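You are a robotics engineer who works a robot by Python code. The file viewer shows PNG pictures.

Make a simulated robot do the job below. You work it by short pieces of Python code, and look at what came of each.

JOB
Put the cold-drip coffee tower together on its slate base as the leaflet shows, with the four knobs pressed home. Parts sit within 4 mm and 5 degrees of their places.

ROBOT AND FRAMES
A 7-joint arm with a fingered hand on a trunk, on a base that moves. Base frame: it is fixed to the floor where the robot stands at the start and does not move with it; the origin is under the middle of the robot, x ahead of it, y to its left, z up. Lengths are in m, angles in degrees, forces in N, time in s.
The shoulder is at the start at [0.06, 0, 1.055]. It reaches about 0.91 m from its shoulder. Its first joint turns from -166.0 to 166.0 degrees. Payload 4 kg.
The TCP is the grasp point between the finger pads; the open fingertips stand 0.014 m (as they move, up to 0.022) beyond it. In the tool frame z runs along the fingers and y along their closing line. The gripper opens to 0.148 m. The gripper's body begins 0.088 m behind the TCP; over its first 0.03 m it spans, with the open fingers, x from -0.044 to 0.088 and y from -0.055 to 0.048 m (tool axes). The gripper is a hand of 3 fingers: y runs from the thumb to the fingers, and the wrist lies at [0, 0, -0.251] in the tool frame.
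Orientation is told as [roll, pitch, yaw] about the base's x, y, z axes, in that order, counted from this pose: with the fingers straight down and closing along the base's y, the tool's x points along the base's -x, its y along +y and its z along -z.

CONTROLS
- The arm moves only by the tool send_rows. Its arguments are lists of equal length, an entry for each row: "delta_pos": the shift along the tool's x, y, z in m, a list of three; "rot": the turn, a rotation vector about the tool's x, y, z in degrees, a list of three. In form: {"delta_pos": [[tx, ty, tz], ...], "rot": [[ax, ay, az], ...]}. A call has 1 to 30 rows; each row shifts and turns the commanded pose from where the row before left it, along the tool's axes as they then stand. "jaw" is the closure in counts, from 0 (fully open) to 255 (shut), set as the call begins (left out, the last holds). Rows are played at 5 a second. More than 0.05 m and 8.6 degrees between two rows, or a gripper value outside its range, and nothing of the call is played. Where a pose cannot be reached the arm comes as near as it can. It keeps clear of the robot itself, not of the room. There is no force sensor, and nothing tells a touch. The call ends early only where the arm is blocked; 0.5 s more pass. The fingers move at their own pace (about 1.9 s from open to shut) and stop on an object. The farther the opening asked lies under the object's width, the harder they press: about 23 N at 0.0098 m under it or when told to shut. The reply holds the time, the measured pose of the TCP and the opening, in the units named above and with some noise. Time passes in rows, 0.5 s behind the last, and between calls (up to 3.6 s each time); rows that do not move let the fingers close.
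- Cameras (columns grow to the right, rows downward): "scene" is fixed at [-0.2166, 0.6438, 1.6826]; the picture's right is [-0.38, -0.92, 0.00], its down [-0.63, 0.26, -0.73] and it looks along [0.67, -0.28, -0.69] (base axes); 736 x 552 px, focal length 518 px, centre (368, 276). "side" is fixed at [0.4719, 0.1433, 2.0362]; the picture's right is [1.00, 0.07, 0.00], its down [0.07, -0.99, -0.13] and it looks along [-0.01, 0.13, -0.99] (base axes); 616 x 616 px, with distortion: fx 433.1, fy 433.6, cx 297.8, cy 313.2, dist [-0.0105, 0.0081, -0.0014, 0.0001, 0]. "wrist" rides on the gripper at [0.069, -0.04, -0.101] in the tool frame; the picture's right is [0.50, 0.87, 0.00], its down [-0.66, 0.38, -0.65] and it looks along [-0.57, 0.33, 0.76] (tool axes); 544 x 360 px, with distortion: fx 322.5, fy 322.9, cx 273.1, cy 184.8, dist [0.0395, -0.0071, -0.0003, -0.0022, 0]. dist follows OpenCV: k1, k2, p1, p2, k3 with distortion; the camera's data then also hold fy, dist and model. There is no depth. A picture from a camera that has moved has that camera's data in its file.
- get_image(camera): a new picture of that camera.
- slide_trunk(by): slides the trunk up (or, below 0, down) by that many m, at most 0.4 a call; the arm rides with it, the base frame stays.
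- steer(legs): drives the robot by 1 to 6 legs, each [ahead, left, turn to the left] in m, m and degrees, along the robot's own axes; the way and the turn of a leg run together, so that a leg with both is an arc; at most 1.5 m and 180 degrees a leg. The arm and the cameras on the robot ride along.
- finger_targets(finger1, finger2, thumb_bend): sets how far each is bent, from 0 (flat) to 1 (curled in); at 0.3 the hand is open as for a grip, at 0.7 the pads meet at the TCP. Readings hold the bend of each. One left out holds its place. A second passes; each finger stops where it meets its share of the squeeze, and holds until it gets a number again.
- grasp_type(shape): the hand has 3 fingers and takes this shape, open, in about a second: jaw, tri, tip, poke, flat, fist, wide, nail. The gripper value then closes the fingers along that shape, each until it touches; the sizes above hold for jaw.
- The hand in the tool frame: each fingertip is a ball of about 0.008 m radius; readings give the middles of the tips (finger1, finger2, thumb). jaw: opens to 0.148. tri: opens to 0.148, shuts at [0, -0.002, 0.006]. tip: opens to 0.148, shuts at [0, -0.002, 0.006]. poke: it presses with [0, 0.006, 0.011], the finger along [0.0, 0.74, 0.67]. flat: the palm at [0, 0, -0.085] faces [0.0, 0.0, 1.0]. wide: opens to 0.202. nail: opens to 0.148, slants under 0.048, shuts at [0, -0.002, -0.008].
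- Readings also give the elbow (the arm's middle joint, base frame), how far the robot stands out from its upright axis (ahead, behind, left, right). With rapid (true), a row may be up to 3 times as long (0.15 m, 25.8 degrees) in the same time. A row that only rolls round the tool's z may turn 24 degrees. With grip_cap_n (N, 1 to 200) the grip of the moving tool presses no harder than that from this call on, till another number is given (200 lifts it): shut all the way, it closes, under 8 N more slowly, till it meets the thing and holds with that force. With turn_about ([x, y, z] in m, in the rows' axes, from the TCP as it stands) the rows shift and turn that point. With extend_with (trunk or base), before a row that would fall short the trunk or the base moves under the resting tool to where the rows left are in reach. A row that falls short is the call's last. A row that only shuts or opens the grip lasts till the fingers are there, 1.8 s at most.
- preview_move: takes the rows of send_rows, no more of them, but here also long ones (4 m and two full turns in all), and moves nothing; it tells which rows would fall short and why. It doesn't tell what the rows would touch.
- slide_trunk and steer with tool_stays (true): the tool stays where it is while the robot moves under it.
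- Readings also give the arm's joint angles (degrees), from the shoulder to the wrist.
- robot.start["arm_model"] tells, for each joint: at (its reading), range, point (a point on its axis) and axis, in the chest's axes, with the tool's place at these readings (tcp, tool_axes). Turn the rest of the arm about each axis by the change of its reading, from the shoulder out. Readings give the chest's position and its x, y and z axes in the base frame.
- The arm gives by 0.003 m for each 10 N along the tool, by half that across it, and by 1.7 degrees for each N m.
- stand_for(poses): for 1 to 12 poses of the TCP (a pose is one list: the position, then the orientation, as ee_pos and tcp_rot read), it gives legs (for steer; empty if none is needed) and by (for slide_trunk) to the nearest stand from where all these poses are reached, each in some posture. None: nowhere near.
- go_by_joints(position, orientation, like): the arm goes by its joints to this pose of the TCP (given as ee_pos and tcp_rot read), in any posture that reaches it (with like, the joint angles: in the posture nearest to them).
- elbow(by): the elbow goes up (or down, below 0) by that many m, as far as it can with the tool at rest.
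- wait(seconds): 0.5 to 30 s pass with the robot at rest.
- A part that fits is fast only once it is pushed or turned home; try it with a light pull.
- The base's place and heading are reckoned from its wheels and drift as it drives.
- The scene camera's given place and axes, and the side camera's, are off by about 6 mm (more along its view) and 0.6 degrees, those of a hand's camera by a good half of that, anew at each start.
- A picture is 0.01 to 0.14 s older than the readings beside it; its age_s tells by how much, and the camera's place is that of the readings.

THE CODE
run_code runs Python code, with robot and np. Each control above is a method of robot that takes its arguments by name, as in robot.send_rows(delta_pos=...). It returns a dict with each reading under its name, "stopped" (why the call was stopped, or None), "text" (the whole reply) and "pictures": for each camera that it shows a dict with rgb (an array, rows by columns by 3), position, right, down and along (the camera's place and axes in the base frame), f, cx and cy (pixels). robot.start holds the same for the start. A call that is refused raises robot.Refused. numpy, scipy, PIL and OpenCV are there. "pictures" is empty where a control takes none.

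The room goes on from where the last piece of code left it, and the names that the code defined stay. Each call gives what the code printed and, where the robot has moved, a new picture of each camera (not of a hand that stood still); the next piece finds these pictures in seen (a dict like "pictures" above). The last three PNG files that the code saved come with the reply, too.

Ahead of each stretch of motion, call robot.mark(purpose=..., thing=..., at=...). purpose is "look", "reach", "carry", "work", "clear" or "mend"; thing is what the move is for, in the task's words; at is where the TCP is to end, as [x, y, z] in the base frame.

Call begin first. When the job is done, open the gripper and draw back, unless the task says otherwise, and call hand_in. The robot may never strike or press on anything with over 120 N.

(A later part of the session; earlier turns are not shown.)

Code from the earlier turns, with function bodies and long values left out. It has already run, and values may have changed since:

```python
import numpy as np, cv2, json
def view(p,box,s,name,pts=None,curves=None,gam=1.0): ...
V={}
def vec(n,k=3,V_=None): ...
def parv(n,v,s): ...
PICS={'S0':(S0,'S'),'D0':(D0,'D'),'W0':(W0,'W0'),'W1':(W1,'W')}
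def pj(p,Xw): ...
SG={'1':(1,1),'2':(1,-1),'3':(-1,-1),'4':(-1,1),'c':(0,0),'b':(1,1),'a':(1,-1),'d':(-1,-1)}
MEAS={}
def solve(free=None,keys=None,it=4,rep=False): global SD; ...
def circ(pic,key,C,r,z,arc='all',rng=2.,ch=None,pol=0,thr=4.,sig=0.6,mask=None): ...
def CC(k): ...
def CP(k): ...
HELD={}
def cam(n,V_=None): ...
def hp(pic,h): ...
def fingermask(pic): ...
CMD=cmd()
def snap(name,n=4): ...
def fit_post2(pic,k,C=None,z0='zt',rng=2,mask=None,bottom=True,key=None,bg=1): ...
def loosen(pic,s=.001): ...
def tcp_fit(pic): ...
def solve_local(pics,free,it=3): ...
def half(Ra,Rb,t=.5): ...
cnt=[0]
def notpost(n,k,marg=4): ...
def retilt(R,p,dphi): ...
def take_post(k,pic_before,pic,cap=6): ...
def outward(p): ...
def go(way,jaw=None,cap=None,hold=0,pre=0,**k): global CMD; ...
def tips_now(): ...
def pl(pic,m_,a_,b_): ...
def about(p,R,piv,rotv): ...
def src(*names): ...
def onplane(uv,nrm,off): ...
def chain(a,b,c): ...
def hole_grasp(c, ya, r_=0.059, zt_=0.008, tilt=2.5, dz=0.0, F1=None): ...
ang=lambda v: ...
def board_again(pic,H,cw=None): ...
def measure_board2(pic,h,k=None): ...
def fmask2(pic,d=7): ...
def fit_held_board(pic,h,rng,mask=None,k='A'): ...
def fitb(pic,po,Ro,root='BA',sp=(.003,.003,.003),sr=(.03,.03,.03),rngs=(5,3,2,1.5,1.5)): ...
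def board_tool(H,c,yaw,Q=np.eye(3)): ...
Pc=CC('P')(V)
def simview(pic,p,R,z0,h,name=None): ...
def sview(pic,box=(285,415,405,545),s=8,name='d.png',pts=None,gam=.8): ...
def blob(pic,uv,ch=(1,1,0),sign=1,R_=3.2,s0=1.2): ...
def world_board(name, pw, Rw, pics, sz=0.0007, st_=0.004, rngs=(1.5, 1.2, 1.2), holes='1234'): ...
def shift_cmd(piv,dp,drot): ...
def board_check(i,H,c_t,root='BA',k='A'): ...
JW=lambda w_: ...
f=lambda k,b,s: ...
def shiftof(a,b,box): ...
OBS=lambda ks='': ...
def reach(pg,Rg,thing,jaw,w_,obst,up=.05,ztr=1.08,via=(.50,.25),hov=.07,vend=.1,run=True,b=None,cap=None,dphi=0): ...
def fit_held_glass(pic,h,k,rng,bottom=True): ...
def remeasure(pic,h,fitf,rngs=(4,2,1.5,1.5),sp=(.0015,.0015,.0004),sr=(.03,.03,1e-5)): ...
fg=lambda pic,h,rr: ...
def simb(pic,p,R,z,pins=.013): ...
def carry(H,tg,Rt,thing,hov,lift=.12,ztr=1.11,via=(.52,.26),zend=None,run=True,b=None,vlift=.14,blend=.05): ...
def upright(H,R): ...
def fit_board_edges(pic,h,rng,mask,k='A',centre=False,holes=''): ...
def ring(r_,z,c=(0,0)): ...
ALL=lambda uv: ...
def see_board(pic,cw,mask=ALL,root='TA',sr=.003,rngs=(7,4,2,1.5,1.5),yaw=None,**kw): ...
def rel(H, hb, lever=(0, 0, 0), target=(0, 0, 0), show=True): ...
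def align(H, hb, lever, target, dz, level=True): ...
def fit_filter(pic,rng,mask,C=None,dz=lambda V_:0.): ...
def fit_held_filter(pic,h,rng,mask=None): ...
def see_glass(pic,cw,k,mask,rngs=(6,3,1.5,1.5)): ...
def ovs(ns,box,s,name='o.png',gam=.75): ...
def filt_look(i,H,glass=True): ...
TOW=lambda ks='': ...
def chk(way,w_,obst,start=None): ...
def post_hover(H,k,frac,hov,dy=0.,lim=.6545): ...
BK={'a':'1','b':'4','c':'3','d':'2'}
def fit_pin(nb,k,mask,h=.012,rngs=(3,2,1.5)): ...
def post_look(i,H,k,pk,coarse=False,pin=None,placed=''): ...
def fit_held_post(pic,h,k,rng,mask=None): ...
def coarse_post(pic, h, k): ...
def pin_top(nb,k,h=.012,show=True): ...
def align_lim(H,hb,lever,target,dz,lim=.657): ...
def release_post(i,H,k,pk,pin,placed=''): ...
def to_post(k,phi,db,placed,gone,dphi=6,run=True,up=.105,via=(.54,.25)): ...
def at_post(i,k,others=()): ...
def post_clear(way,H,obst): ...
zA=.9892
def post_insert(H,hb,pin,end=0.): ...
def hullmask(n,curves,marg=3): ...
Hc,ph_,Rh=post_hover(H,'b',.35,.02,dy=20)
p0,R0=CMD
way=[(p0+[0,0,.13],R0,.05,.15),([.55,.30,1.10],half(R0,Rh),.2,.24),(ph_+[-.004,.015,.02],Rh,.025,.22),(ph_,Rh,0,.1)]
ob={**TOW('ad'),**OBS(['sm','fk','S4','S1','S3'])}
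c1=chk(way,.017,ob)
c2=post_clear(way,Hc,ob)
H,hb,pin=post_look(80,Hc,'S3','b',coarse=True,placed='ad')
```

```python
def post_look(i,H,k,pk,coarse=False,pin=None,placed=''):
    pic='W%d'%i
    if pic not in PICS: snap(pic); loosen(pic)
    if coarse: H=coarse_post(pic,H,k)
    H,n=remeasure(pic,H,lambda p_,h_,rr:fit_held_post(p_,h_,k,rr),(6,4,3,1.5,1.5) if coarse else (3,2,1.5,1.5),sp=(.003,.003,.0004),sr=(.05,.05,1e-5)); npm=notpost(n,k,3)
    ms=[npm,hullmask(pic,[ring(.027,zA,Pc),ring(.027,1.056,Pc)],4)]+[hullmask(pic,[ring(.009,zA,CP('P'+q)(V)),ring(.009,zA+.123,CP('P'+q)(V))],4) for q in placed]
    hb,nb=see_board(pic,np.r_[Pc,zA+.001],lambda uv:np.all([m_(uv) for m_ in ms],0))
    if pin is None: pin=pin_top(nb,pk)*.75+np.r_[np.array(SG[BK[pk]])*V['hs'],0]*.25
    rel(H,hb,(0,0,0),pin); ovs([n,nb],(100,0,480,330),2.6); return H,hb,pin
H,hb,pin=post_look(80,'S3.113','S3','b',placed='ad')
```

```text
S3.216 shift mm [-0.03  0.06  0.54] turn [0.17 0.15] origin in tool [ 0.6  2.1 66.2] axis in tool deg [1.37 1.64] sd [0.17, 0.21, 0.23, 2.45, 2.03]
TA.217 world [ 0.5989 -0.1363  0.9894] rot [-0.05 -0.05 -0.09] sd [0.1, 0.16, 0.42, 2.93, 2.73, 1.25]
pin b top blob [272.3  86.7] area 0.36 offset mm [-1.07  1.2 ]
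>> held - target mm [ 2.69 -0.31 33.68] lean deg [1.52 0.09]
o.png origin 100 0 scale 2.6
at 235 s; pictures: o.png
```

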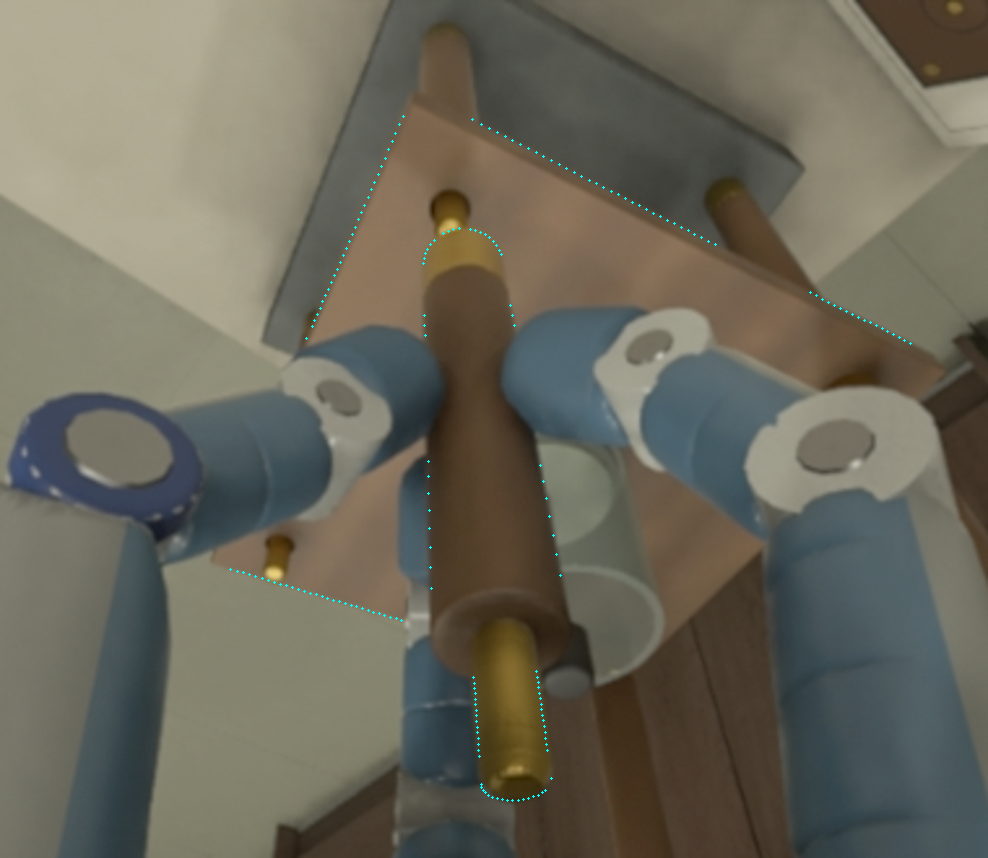

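```python
nb=hp('W80',hb); print(pj(cam(nb),[[-.066,.066,0],[-.066,.066,.012]]).round(1),(450.5/2.6+99.5,208.5/2.6-.5))
pin=np.array([-.0663,.0663,0])
pa,Ra=align_lim(H,hb,(0,0,0),pin,.0155); r=go([(pa,Ra,0,.05)])
H,hb,pin=post_look(81,H,'S3','b',pin=pin,placed='ad')
```

```text
[[272.8  81.3]
 [273.1  89.3]] (272.7692307692308, 79.6923076923077)
t 236.0 tcp [ 0.6094 -0.0404  1.0705] rpy [   1.8     1.22 -149.25] read- [ 0.5 -0.4  0.7] w 0.0126 bend [0.65, 0.67, 0.67] q [38.1, 41.4, -23.0, 68.9, 16.3, 70.6, 20.6] trunk 0.001  
  rows 3 err mm [-2.18  0.47 -0.63] deg [-0.21  0.05 -0.05]
S3.218 shift mm [-0.59  0.72  0.63] turn [-0.27 -0.34] origin in tool [ 1.   1.9 65.6] axis in tool deg [1.65 1.31] sd [0.16, 0.2, 0.22, 2.52, 2.01]
TA.219 world [ 0.5984 -0.1362  0.9888] rot [-0.15 -0.05 -0.04] sd [0.1, 0.15, 0.41, 2.9, 2.63, 1.06]
>> held - target mm [-0.84  1.17 16.44] lean deg [0.07 0.43]
o.png origin 100 0 scale 2.6
at 236 s; pictures: scene, wrist, side, o.png
```

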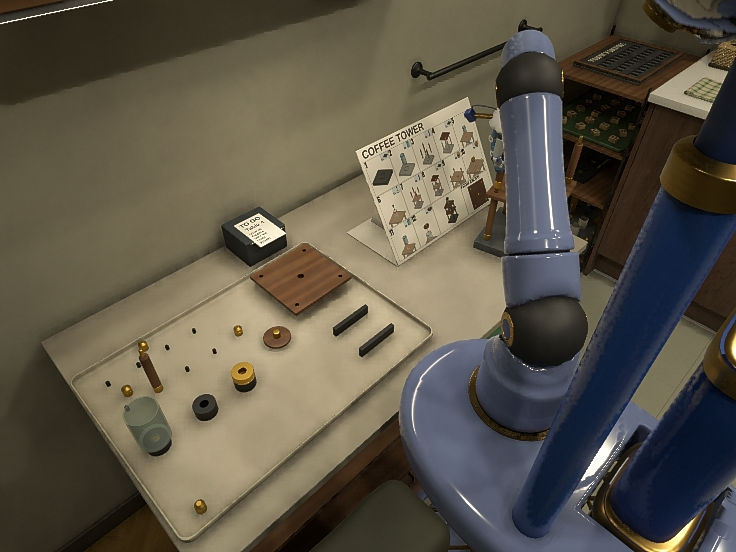

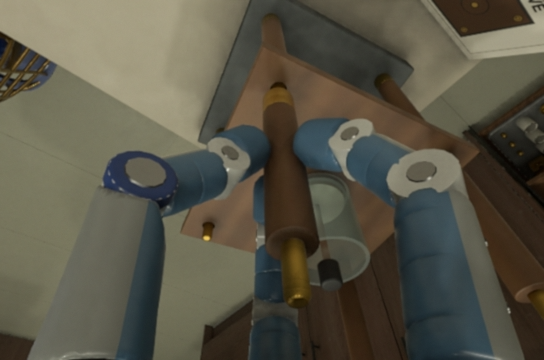

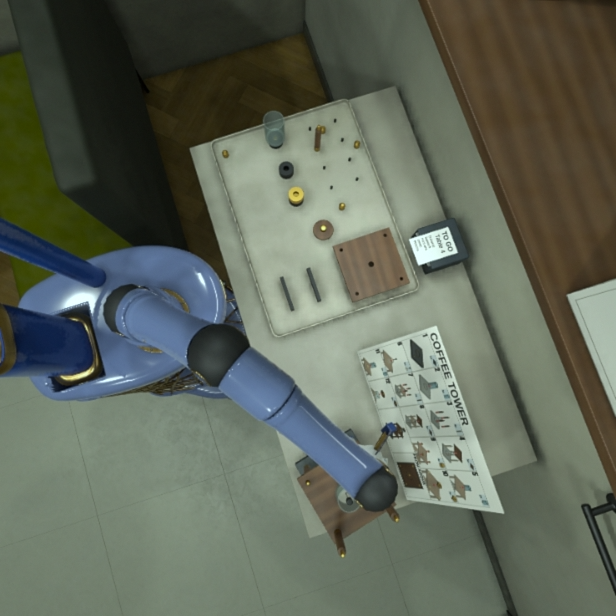

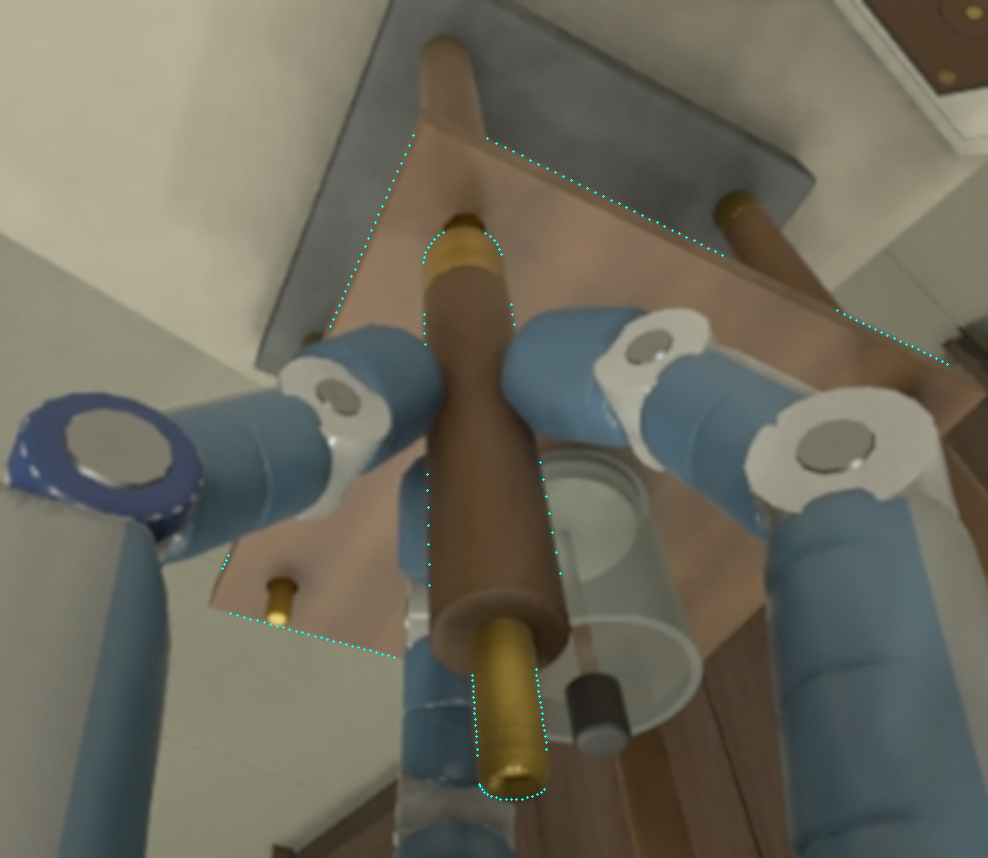

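```python
pin=np.array([-.0667,.0667,0]); r=post_insert(H,hb,pin,.0005)
H,hb,pin=post_look(82,H,'S3','b',pin=pin,placed='ad')
```

```text
t 236.9 tcp [ 0.6107 -0.0406  1.0556] rpy [   1.66    1.2  -149.33] read- [ 2.  -1.4  0.3] w 0.0131 bend [0.65, 0.67, 0.67] q [38.2, 42.4, -22.8, 69.9, 16.6, 68.6, 20.3] trunk 0.001  
  rows 3 err mm [-1.76  0.93  0.43] deg [-0.1   0.14 -0.12]
S3.220 shift mm [-0.02 -0.05  0.13] turn [0.16 0.28] origin in tool [ 1.2  1.6 65.5] axis in tool deg [1.48 1.58] sd [0.16, 0.19, 0.22, 2.35, 1.95]
TA.221 world [ 0.5983 -0.1352  0.9894] rot [-0.24 -0.04  0.03] sd [0.09, 0.16, 0.4, 2.88, 2.44, 0.91]
>> held - target mm [ 0.5  -0.08  1.27] lean deg [0.07 0.11]
o.png origin 100 0 scale 2.6
at 237 s; pictures: scene, wrist, side, o.png
```

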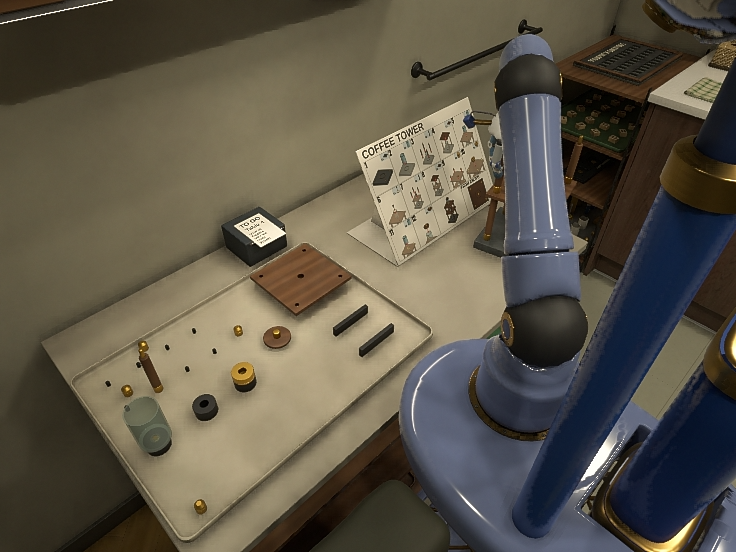

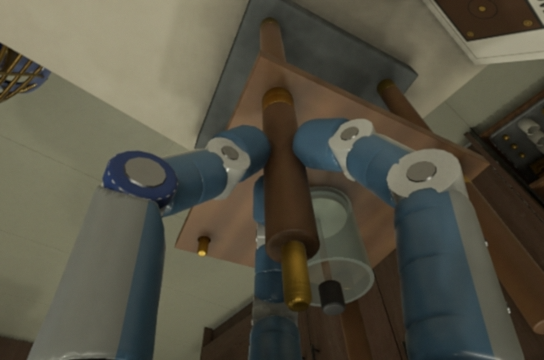

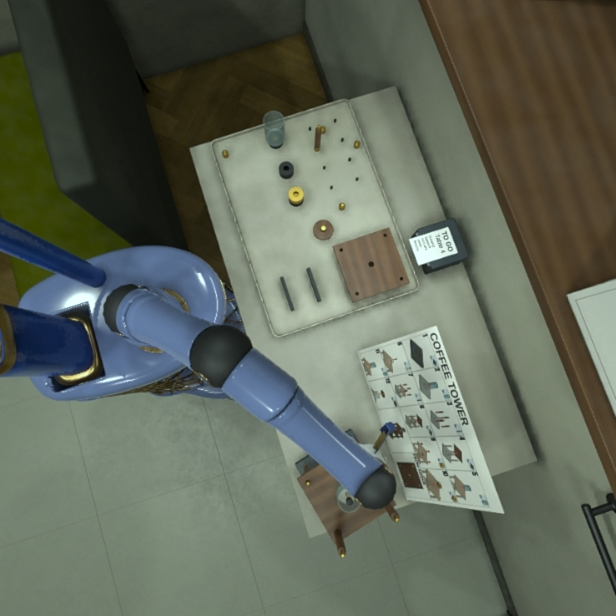

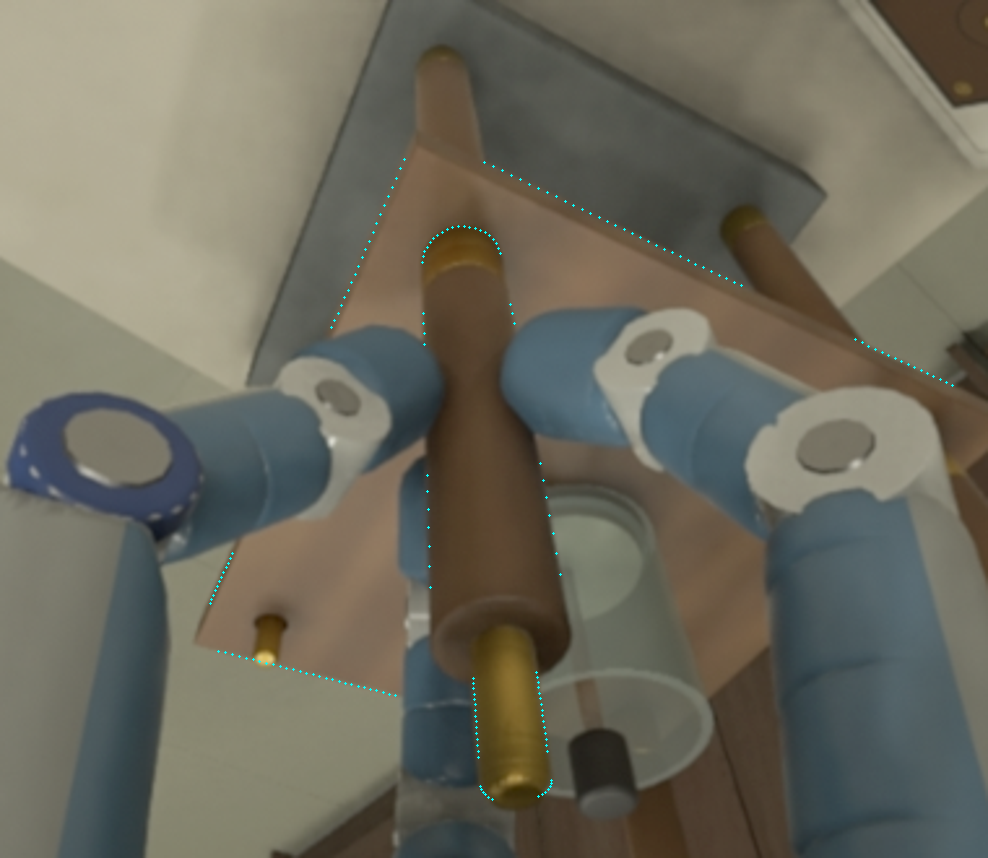

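```python
release_post(83,H,'S3','b',pin,placed='ad')
hb=[h for h in HELD if h.startswith('TA.')][-1]; nb=hp('W83',hb); p=cam(nb)
cur=[ring(.0258,.003),ring(.0258,.0635),ring(.0218,.013),ring(.0068,.0805),ring(.0068,.067),np.c_[np.zeros((8,2)),np.linspace(.013,.067,8)]]
view(p,(280,160,400,340),5,'g.png',None,cur,.7)
to_post('S2',3.5,90,'adb',['S4','S1','S3'],dphi=0,run=False)
```

```text
t 238.2 tcp [ 0.6111 -0.0413  1.0549] rpy [   1.76    1.22 -149.23] read- [ 1.2 -0.6  0.1] w 0.0428 bend [0.58, 0.59, 0.59] q [38.2, 42.4, -22.7, 70.0, 16.6, 68.5, 20.2] trunk 0.001  
  tips [[0.0258, 0.0147, 0.005], [-0.0247, 0.0137, 0.0064], [0.001, -0.0299, 0.0052]]
S3.222 shift mm [-0.18  0.22  2.04] turn [0.08 0.07] origin in tool [ 1.6  1.4 63.4] axis in tool deg [1.39 1.65] sd [0.16, 0.19, 0.22, 2.31, 1.9]
TA.223 world [ 0.5992 -0.136   0.9897] rot [-0.02 -0.01  0.23] sd [0.08, 0.18, 0.41, 2.93, 2.6, 0.97]
>> held - target mm [0.56 0.28 1.9 ] lean deg [0.03 0.01]
o.png origin 0 0 scale 2
g.png origin 280 160 scale 5
max reach 0.6519 rows 28 [('pb', 9.7), ('S2', 11.3), ('ptb', 14.4), ('S2t', 15.8), ('glassT', 24.0)]
at 238 s; pictures: scene, wrist, side, o.png, g.png
```

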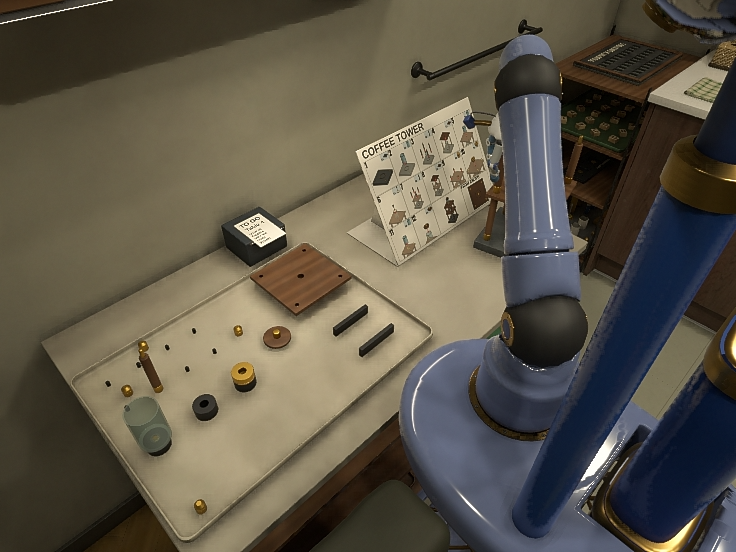

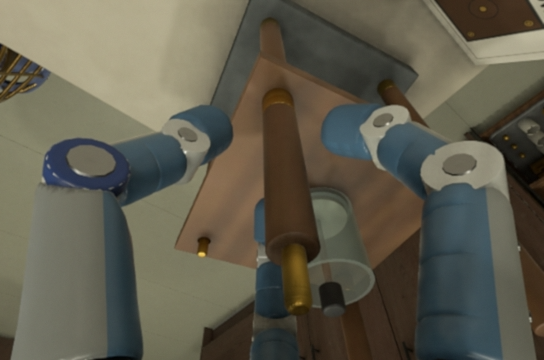

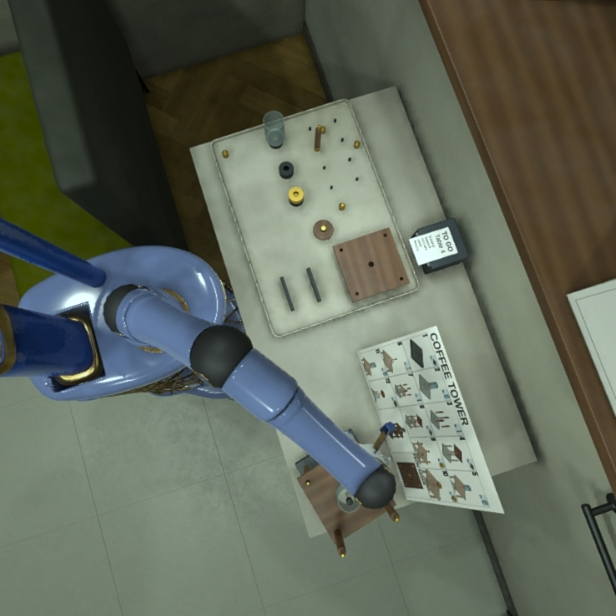

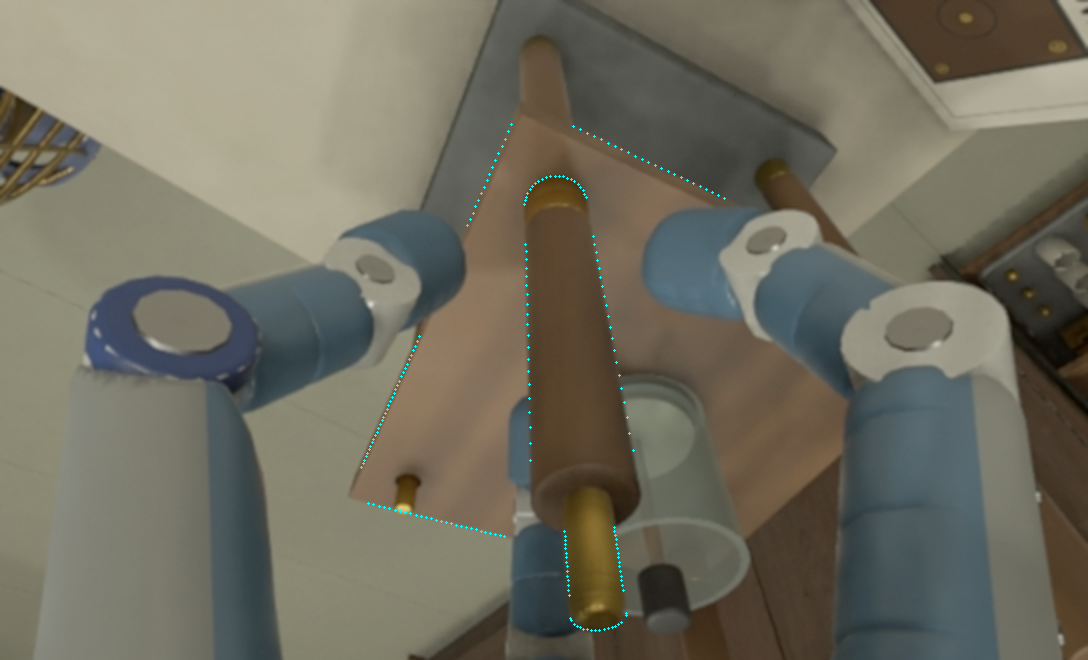

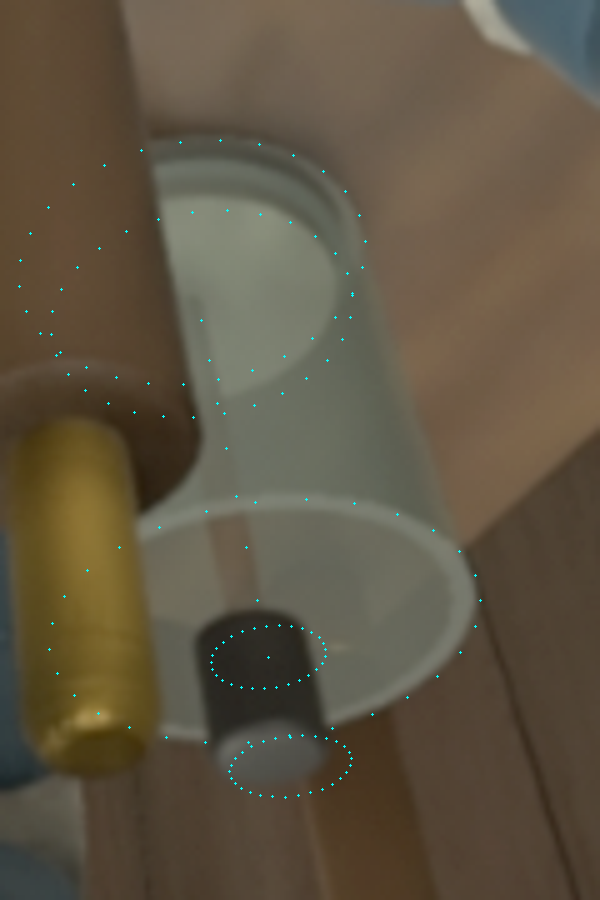

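```python
r=to_post('S2',3.5,90,'adb',['S4','S1','S3'],dphi=0,via=(.55,.3))
at_post(84,'S2')
```

```text
max reach 0.6519 rows 28 [('pb', 9.7), ('S2', 11.3), ('ptb', 14.4), ('S2t', 15.8), ('glassT', 24.0)]
t 244.3 tcp [0.4745 0.7988 0.8898] rpy [  3.05   1.75 -62.62] read- [ 0.4  0.  -0.6] w 0.0429 bend [0.58, 0.59, 0.58] q [-33.4, 74.8, 6.5, 33.6, -6.7, 68.3, 31.8] trunk 0.001  
  rows 28 err mm [-0.67  0.44 -2.11] deg [ 0.01 -0.01  0.13]
o.png origin 0 0 scale 2
post at grasp height in tool [ 0.  -0.2  2.6]
at 244 s; pictures: scene, wrist, side, o.png, m.png
```

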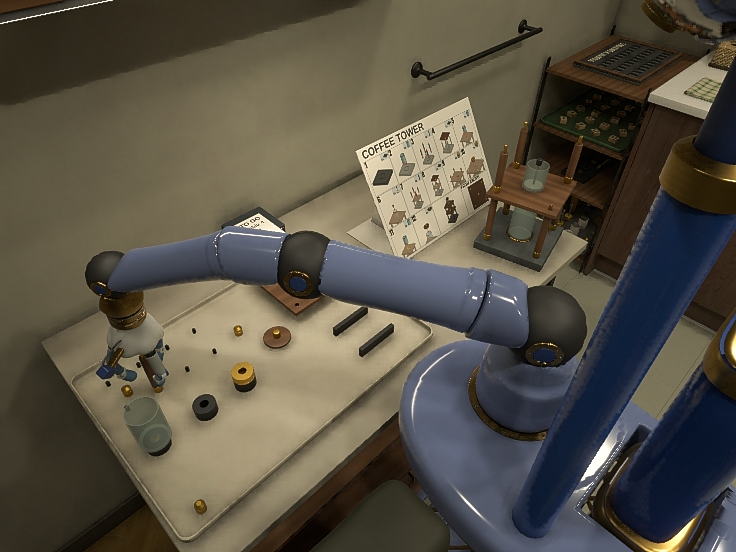

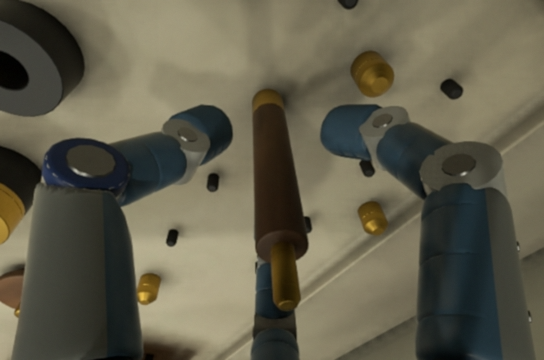

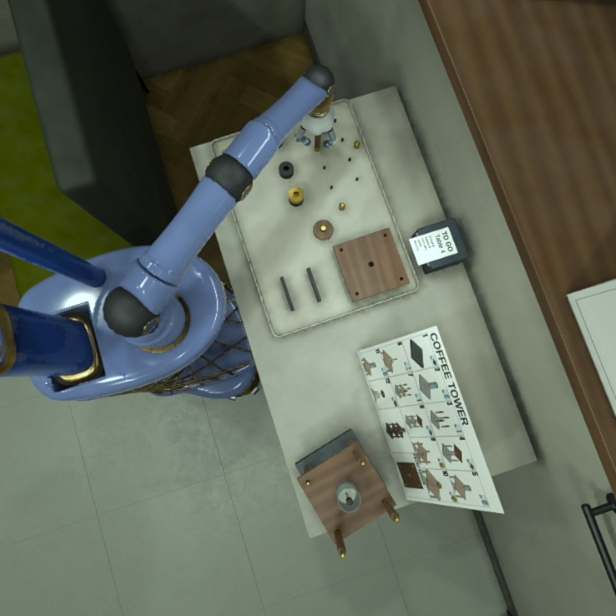

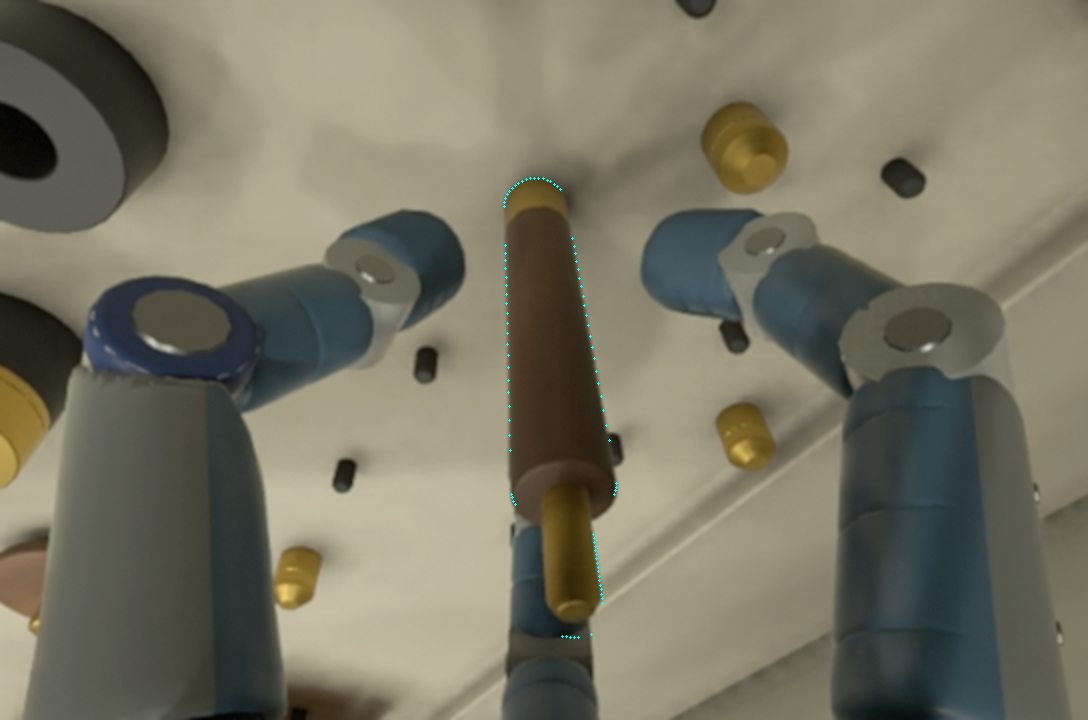

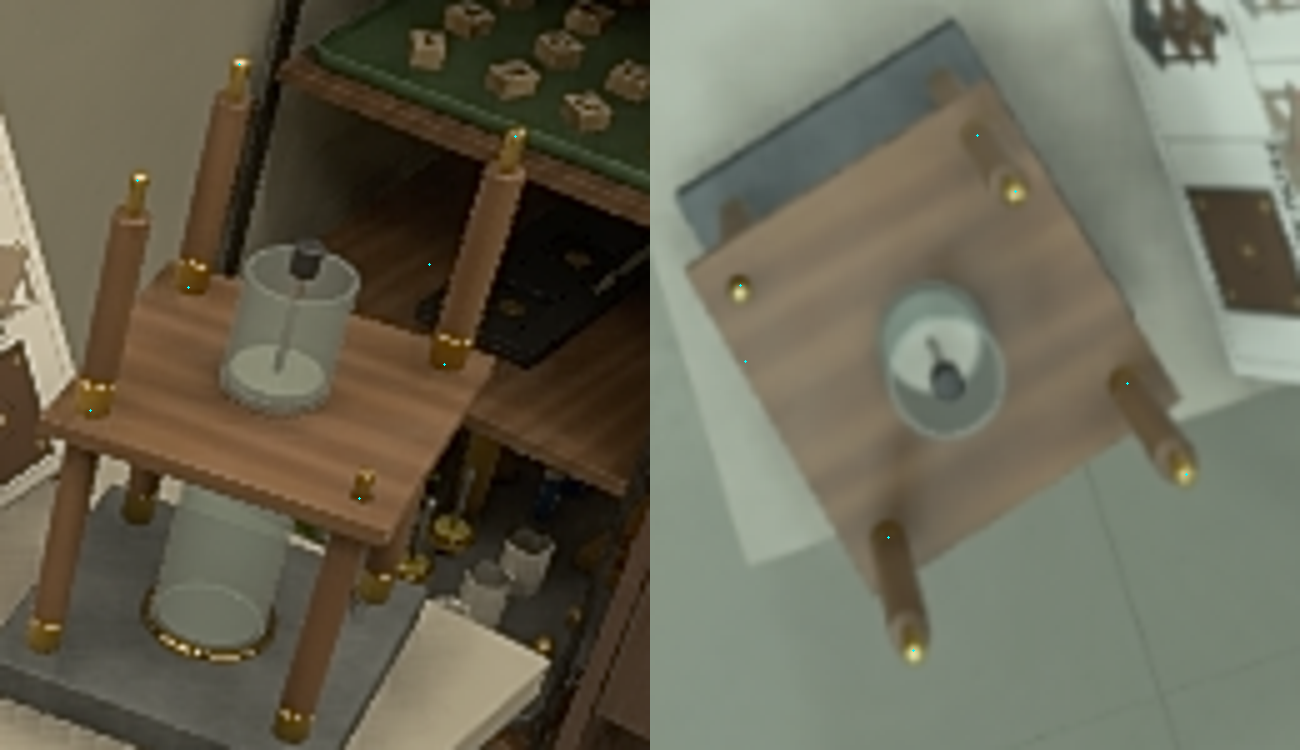

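```python
for q in [k for k in MEAS if k[0]=='W84']: del MEAS[q]
for i in range(6): V['nW84%d'%i]=0.
fm=fingermask('W84')
for rr in (4,2,1.5):
    fit_post2('W84','S2',rng=rr,mask=fm); MEAS.pop(('W84','e','S2tt'),None); circ('W84','S2w',CC('S2'),'pr',V['zt']+V['Sh'],'near',3,ch=[.3,.3,.4],pol=-1,thr=1.5); solve_local(['W84'],['nW84'])
solve(it=2,keys=[k_ for k_ in MEAS if '@' not in k_[0] and not k_[2].startswith('wb')])
pf,Rf=tcp_fit('W84'); print(vec('nW84',6)*1000,'post at grasp height in tool',(Rf.T@(np.r_[CC('S2')(V),V['zt']+V['Sh']-.04]-pf)*1000).round(1))
H,n=take_post('S2','W84','W85',cap=6)
Hc,ph_,Rh=post_hover(H,'c',.35,.02,dy=35); p0,R0=CMD; R1=retilt(R0,p0,2)
way=[(p0+[0,0,.03],R0,.015,.15),(p0+[0,0,.13]-outward(p0)*.004,R1,.04,.2),([.48,.30,1.10],half(R1,Rh),.2,.24),(ph_+[-.004,.015,.02],Rh,.025,.22),(ph_,Rh,0,.1)]
ob={**TOW('adb'),**OBS(['sm','fk','S4','S1','S3','S2'])}; c1=chk(way,.017,ob); c2=post_clear(way,Hc,ob); assert min(c1.values())>10 and min(c2.values())>10
robot.mark(purpose='carry',thing='short post',at=(ph_-[0,0,.032]).round(4).tolist()); r=go(way)
H,hb,pin=post_look(86,Hc,'S2','c',coarse=True,placed='adb')
```

```text
[-0.3683 -1.3593  0.0628  0.0169  0.0069 -0.0423] post at grasp height in tool [-0.3  0.1  3.7]
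t 245.8 tcp [0.4745 0.7989 0.8903] rpy [  3.04   1.76 -62.62] read- [ 0.4 -0.1 -0.6] w 0.013 bend [0.64, 0.68, 0.67] q [-33.4, 74.8, 6.5, 33.6, -6.7, 68.3, 31.8] trunk 0.001  
  tips [[0.0165, 0.0086, 0.0054], [-0.0116, 0.0053, 0.0065], [0.0, -0.0135, 0.0054]]
S2.124 shift mm [ 0.37 -0.48  0.17] turn [ 0.64 -0.07] angle to tool 2.96 grasp pt [-0.6  0.1  5.8]
extra tilt 0 hand tilt 1.9
max reach 0.6519 rows 26 [('big', 42.1), ('glassT', 50.5), ('ptb', 57.2), ('fknT', 57.5), ('pb', 65.3)]
held post [('pinc', 20.8), ('glassT', 58.6), ('fknT', 77.6), ('big', 88.0), ('pb', 96.9)]
t 251.4 tcp [ 0.507  -0.1192  1.087 ] rpy [   1.72    0.6  -127.11] read- [ 1.6 -1.3 -0.7] w 0.0142 bend [0.65, 0.68, 0.66] q [46.0, 34.7, -28.4, 79.1, 17.8, 68.9, -17.0] trunk 0.001  
  rows 26 err mm [-1.56 -0.64 -0.01] deg [-0.13  0.14  0.02]
coarse turn [-9. -3.] 1.04
S2.227 shift mm [-1.17  5.39  0.36] turn [6.07 3.22] origin in tool [ 1.  -1.9 64.4] axis in tool deg [3.29 3.29] sd [0.2, 0.08, 0.24, 1.27, 2.58]
TA.228 world [ 0.5998 -0.1358  0.9903] rot [-0.12 -0.    0.02] sd [0.21, 0.24, 0.45, 2.95, 2.93, 1.78]
pin c top blob [270.1  83.2] area 0.24 offset mm [-2.16  1.57]
>> held - target mm [ 0.27  0.12 32.23] lean deg [2.74 1.06]
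o.png origin 100 0 scale 2.6
at 251 s; pictures: scene, wrist, side, o.png
```

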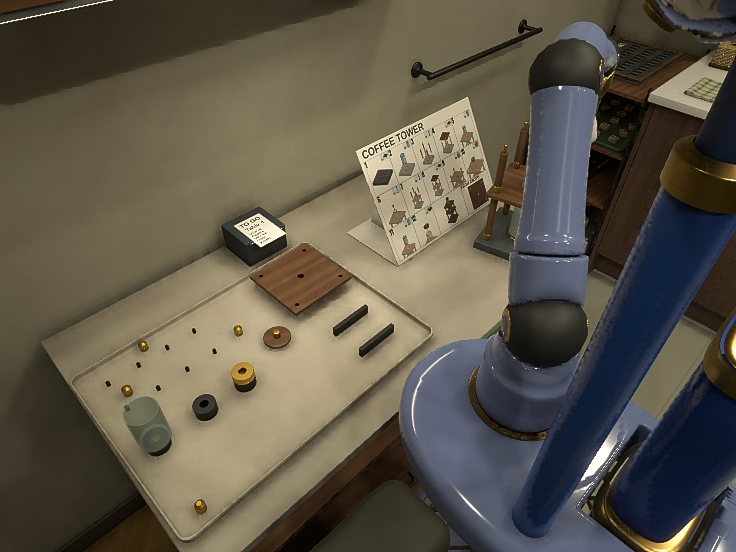

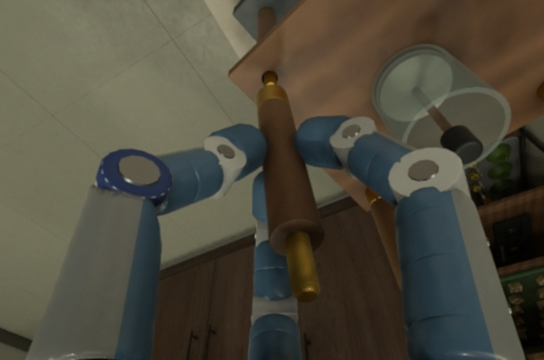

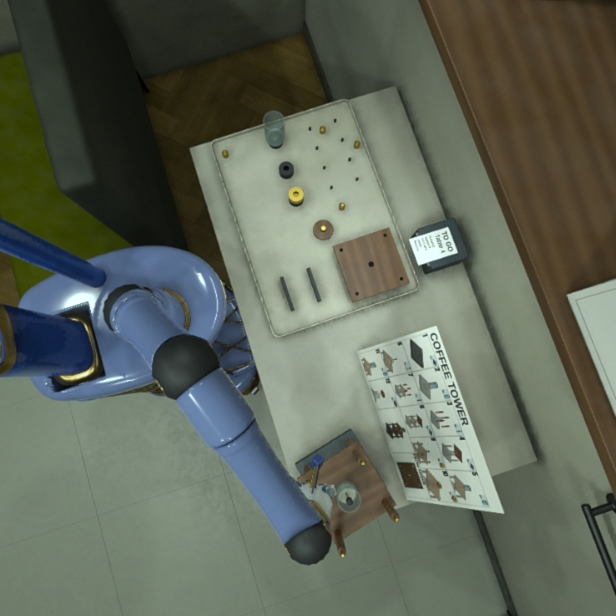

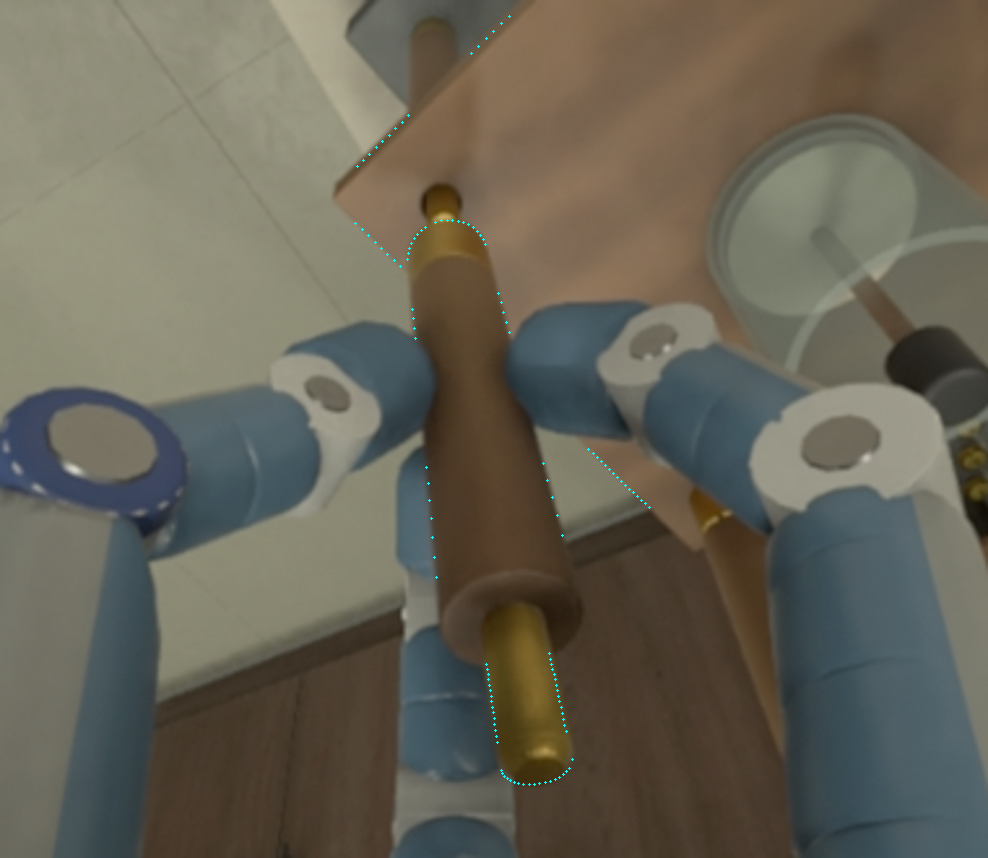

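```python
def hole_at(nb,k,mask,rngs=(3,2,1.5)):
    cnt[0]+=1; q='hol%d_'%cnt[0]; parv(q,np.array(SG[BK[k]])*V['hs'],.002); C=lambda V_:np.array([V_[q+'0'],V_[q+'1']])
    for rr in rngs:
        m=circ(nb,'hol',C,'Ahr',0,'near',rr,ch=[0,.2,.8],pol=1,thr=3,mask=mask,sig=.4)
        if m: solve(free=[q],keys=[(nb,'e','hol')],it=3)
    print('hole',k,'offset mm',((C(V)-np.array(SG[BK[k]])*V['hs'])*1000).round(2),'pts',m); return np.r_[C(V),0]
nb=hp('W86',hb); print(pj(cam(nb),[[-.066,-.066,0]]).round(1),(441.5/2.6+99.5,203.5/2.6-.5))
pin=hole_at(nb,'c',notpost(hp('W86',H),'S2',2)); rel(H,hb,(0,0,0),pin)
pa,Ra=align_lim(H,hb,(0,0,0),pin,.0165); r=go([(pa,Ra,0,.05)])
H,hb,pin=post_look(87,H,'S2','c',pin=pin,placed='adb')
```

```text
[[270.3  79.3]] (269.30769230769226, 77.76923076923077)
hole c offset mm [-1.44  0.58] pts 10
>> held - target mm [ 0.66  0.61 32.23] lean deg [2.74 1.06]
t 252.3 tcp [ 0.5032 -0.1197  1.0715] rpy [   3.19    3.16 -127.05] read- [ 1.3 -0.1 -0.3] w 0.0142 bend [0.65, 0.68, 0.66] q [47.9, 34.1, -27.1, 82.7, 20.5, 65.1, -19.9] trunk 0.001  
  rows 3 err mm [-1.57  0.61  0.35] deg [-0.04  0.17  0.03]
S2.230 shift mm [-0.42  0.15  0.05] turn [0.22 0.35] origin in tool [ 1.7 -2.4 64.4] axis in tool deg [2.94 3.5 ] sd [0.21, 0.1, 0.22, 1.32, 2.65]
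TA.231 world [ 0.5992 -0.1354  0.9904] rot [-0.13  0.    0.04] sd [0.49, 0.67, 1.92, 2.96, 2.93, 1.71]
>> held - target mm [ 0.63  1.94 16.89] lean deg [-0.05 -0.4 ]
o.png origin 100 0 scale 2.6
at 252 s; pictures: scene, wrist, side, o.png
```

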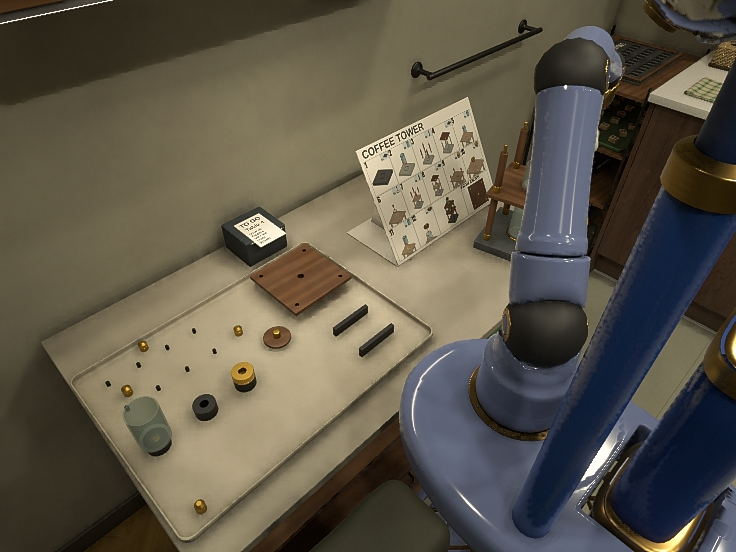

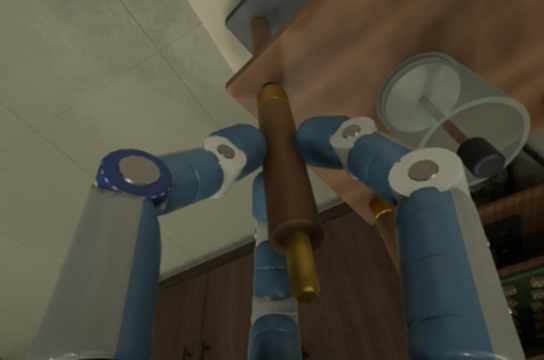

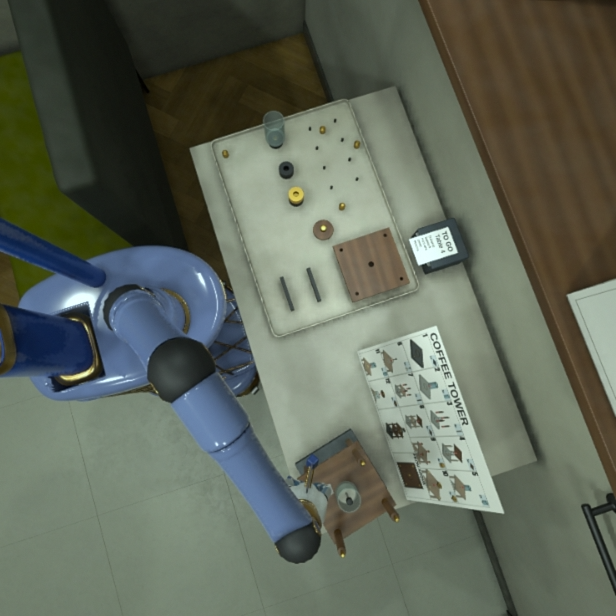

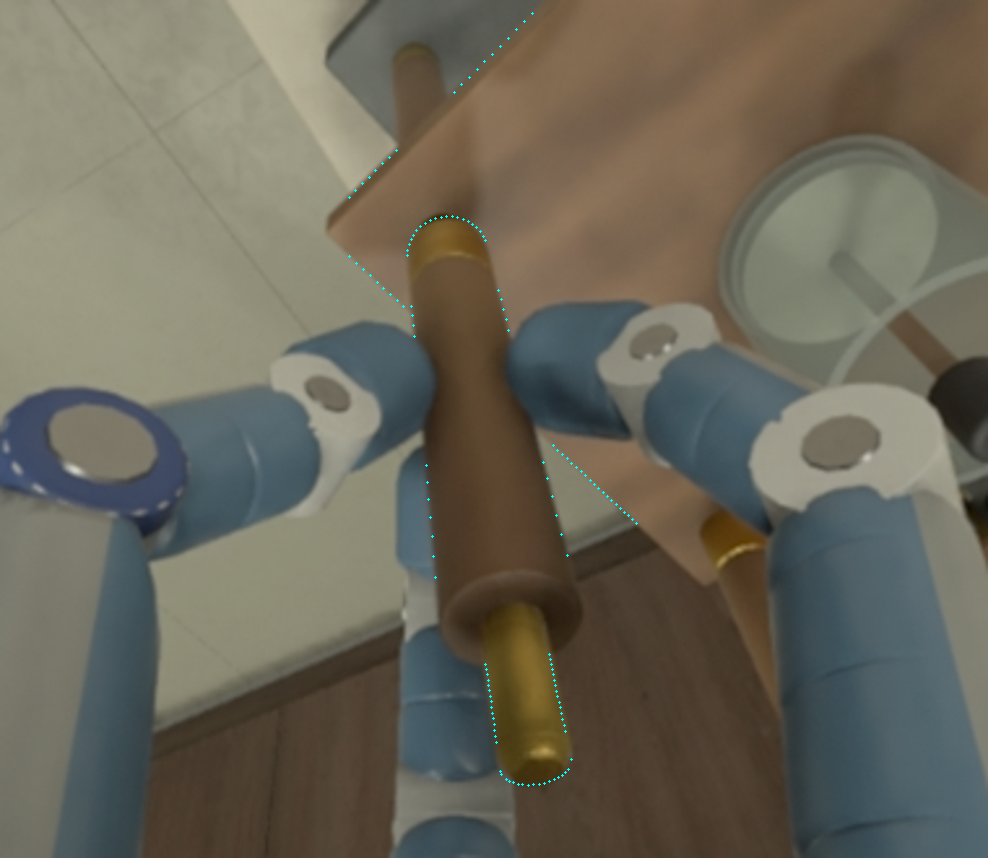

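```python
pin=np.array([-.066-.0011,-.066+.0006,0])
pa,Ra=align(H,hb,(0,0,0),pin,.0145,level=False); r=go([(pa,Ra,0,.02)])
H,hb,pin=post_look(88,H,'S2','c',pin=pin,placed='adb')
```

```text
t 252.8 tcp [ 0.5034 -0.1228  1.068 ] rpy [   3.12    3.16 -127.09] read- [ 1.   0.2 -0.4] w 0.0142 bend [0.65, 0.68, 0.66] q [48.2, 34.6, -27.0, 82.4, 20.6, 65.0, -20.1] trunk 0.001  
  rows 1 err mm [-1.16 -0.28 -0.71] deg [-0.    0.22 -0.01]
S2.232 shift mm [ 0.16 -0.07 -0.  ] turn [0.17 0.66] origin in tool [ 2.  -2.8 64.4] axis in tool deg [2.48 4.01] sd [0.22, 0.1, 0.22, 1.35, 2.85]
TA.233 world [ 0.5993 -0.1356  0.9904] rot [-0.1  0.   0. ] sd [0.48, 0.66, 1.93, 2.97, 2.94, 1.74]
>> held - target mm [ 0.11 -0.24 13.41] lean deg [ 0.08 -1.08]
o.png origin 100 0 scale 2.6
at 253 s; pictures: scene, wrist, side, o.png
```

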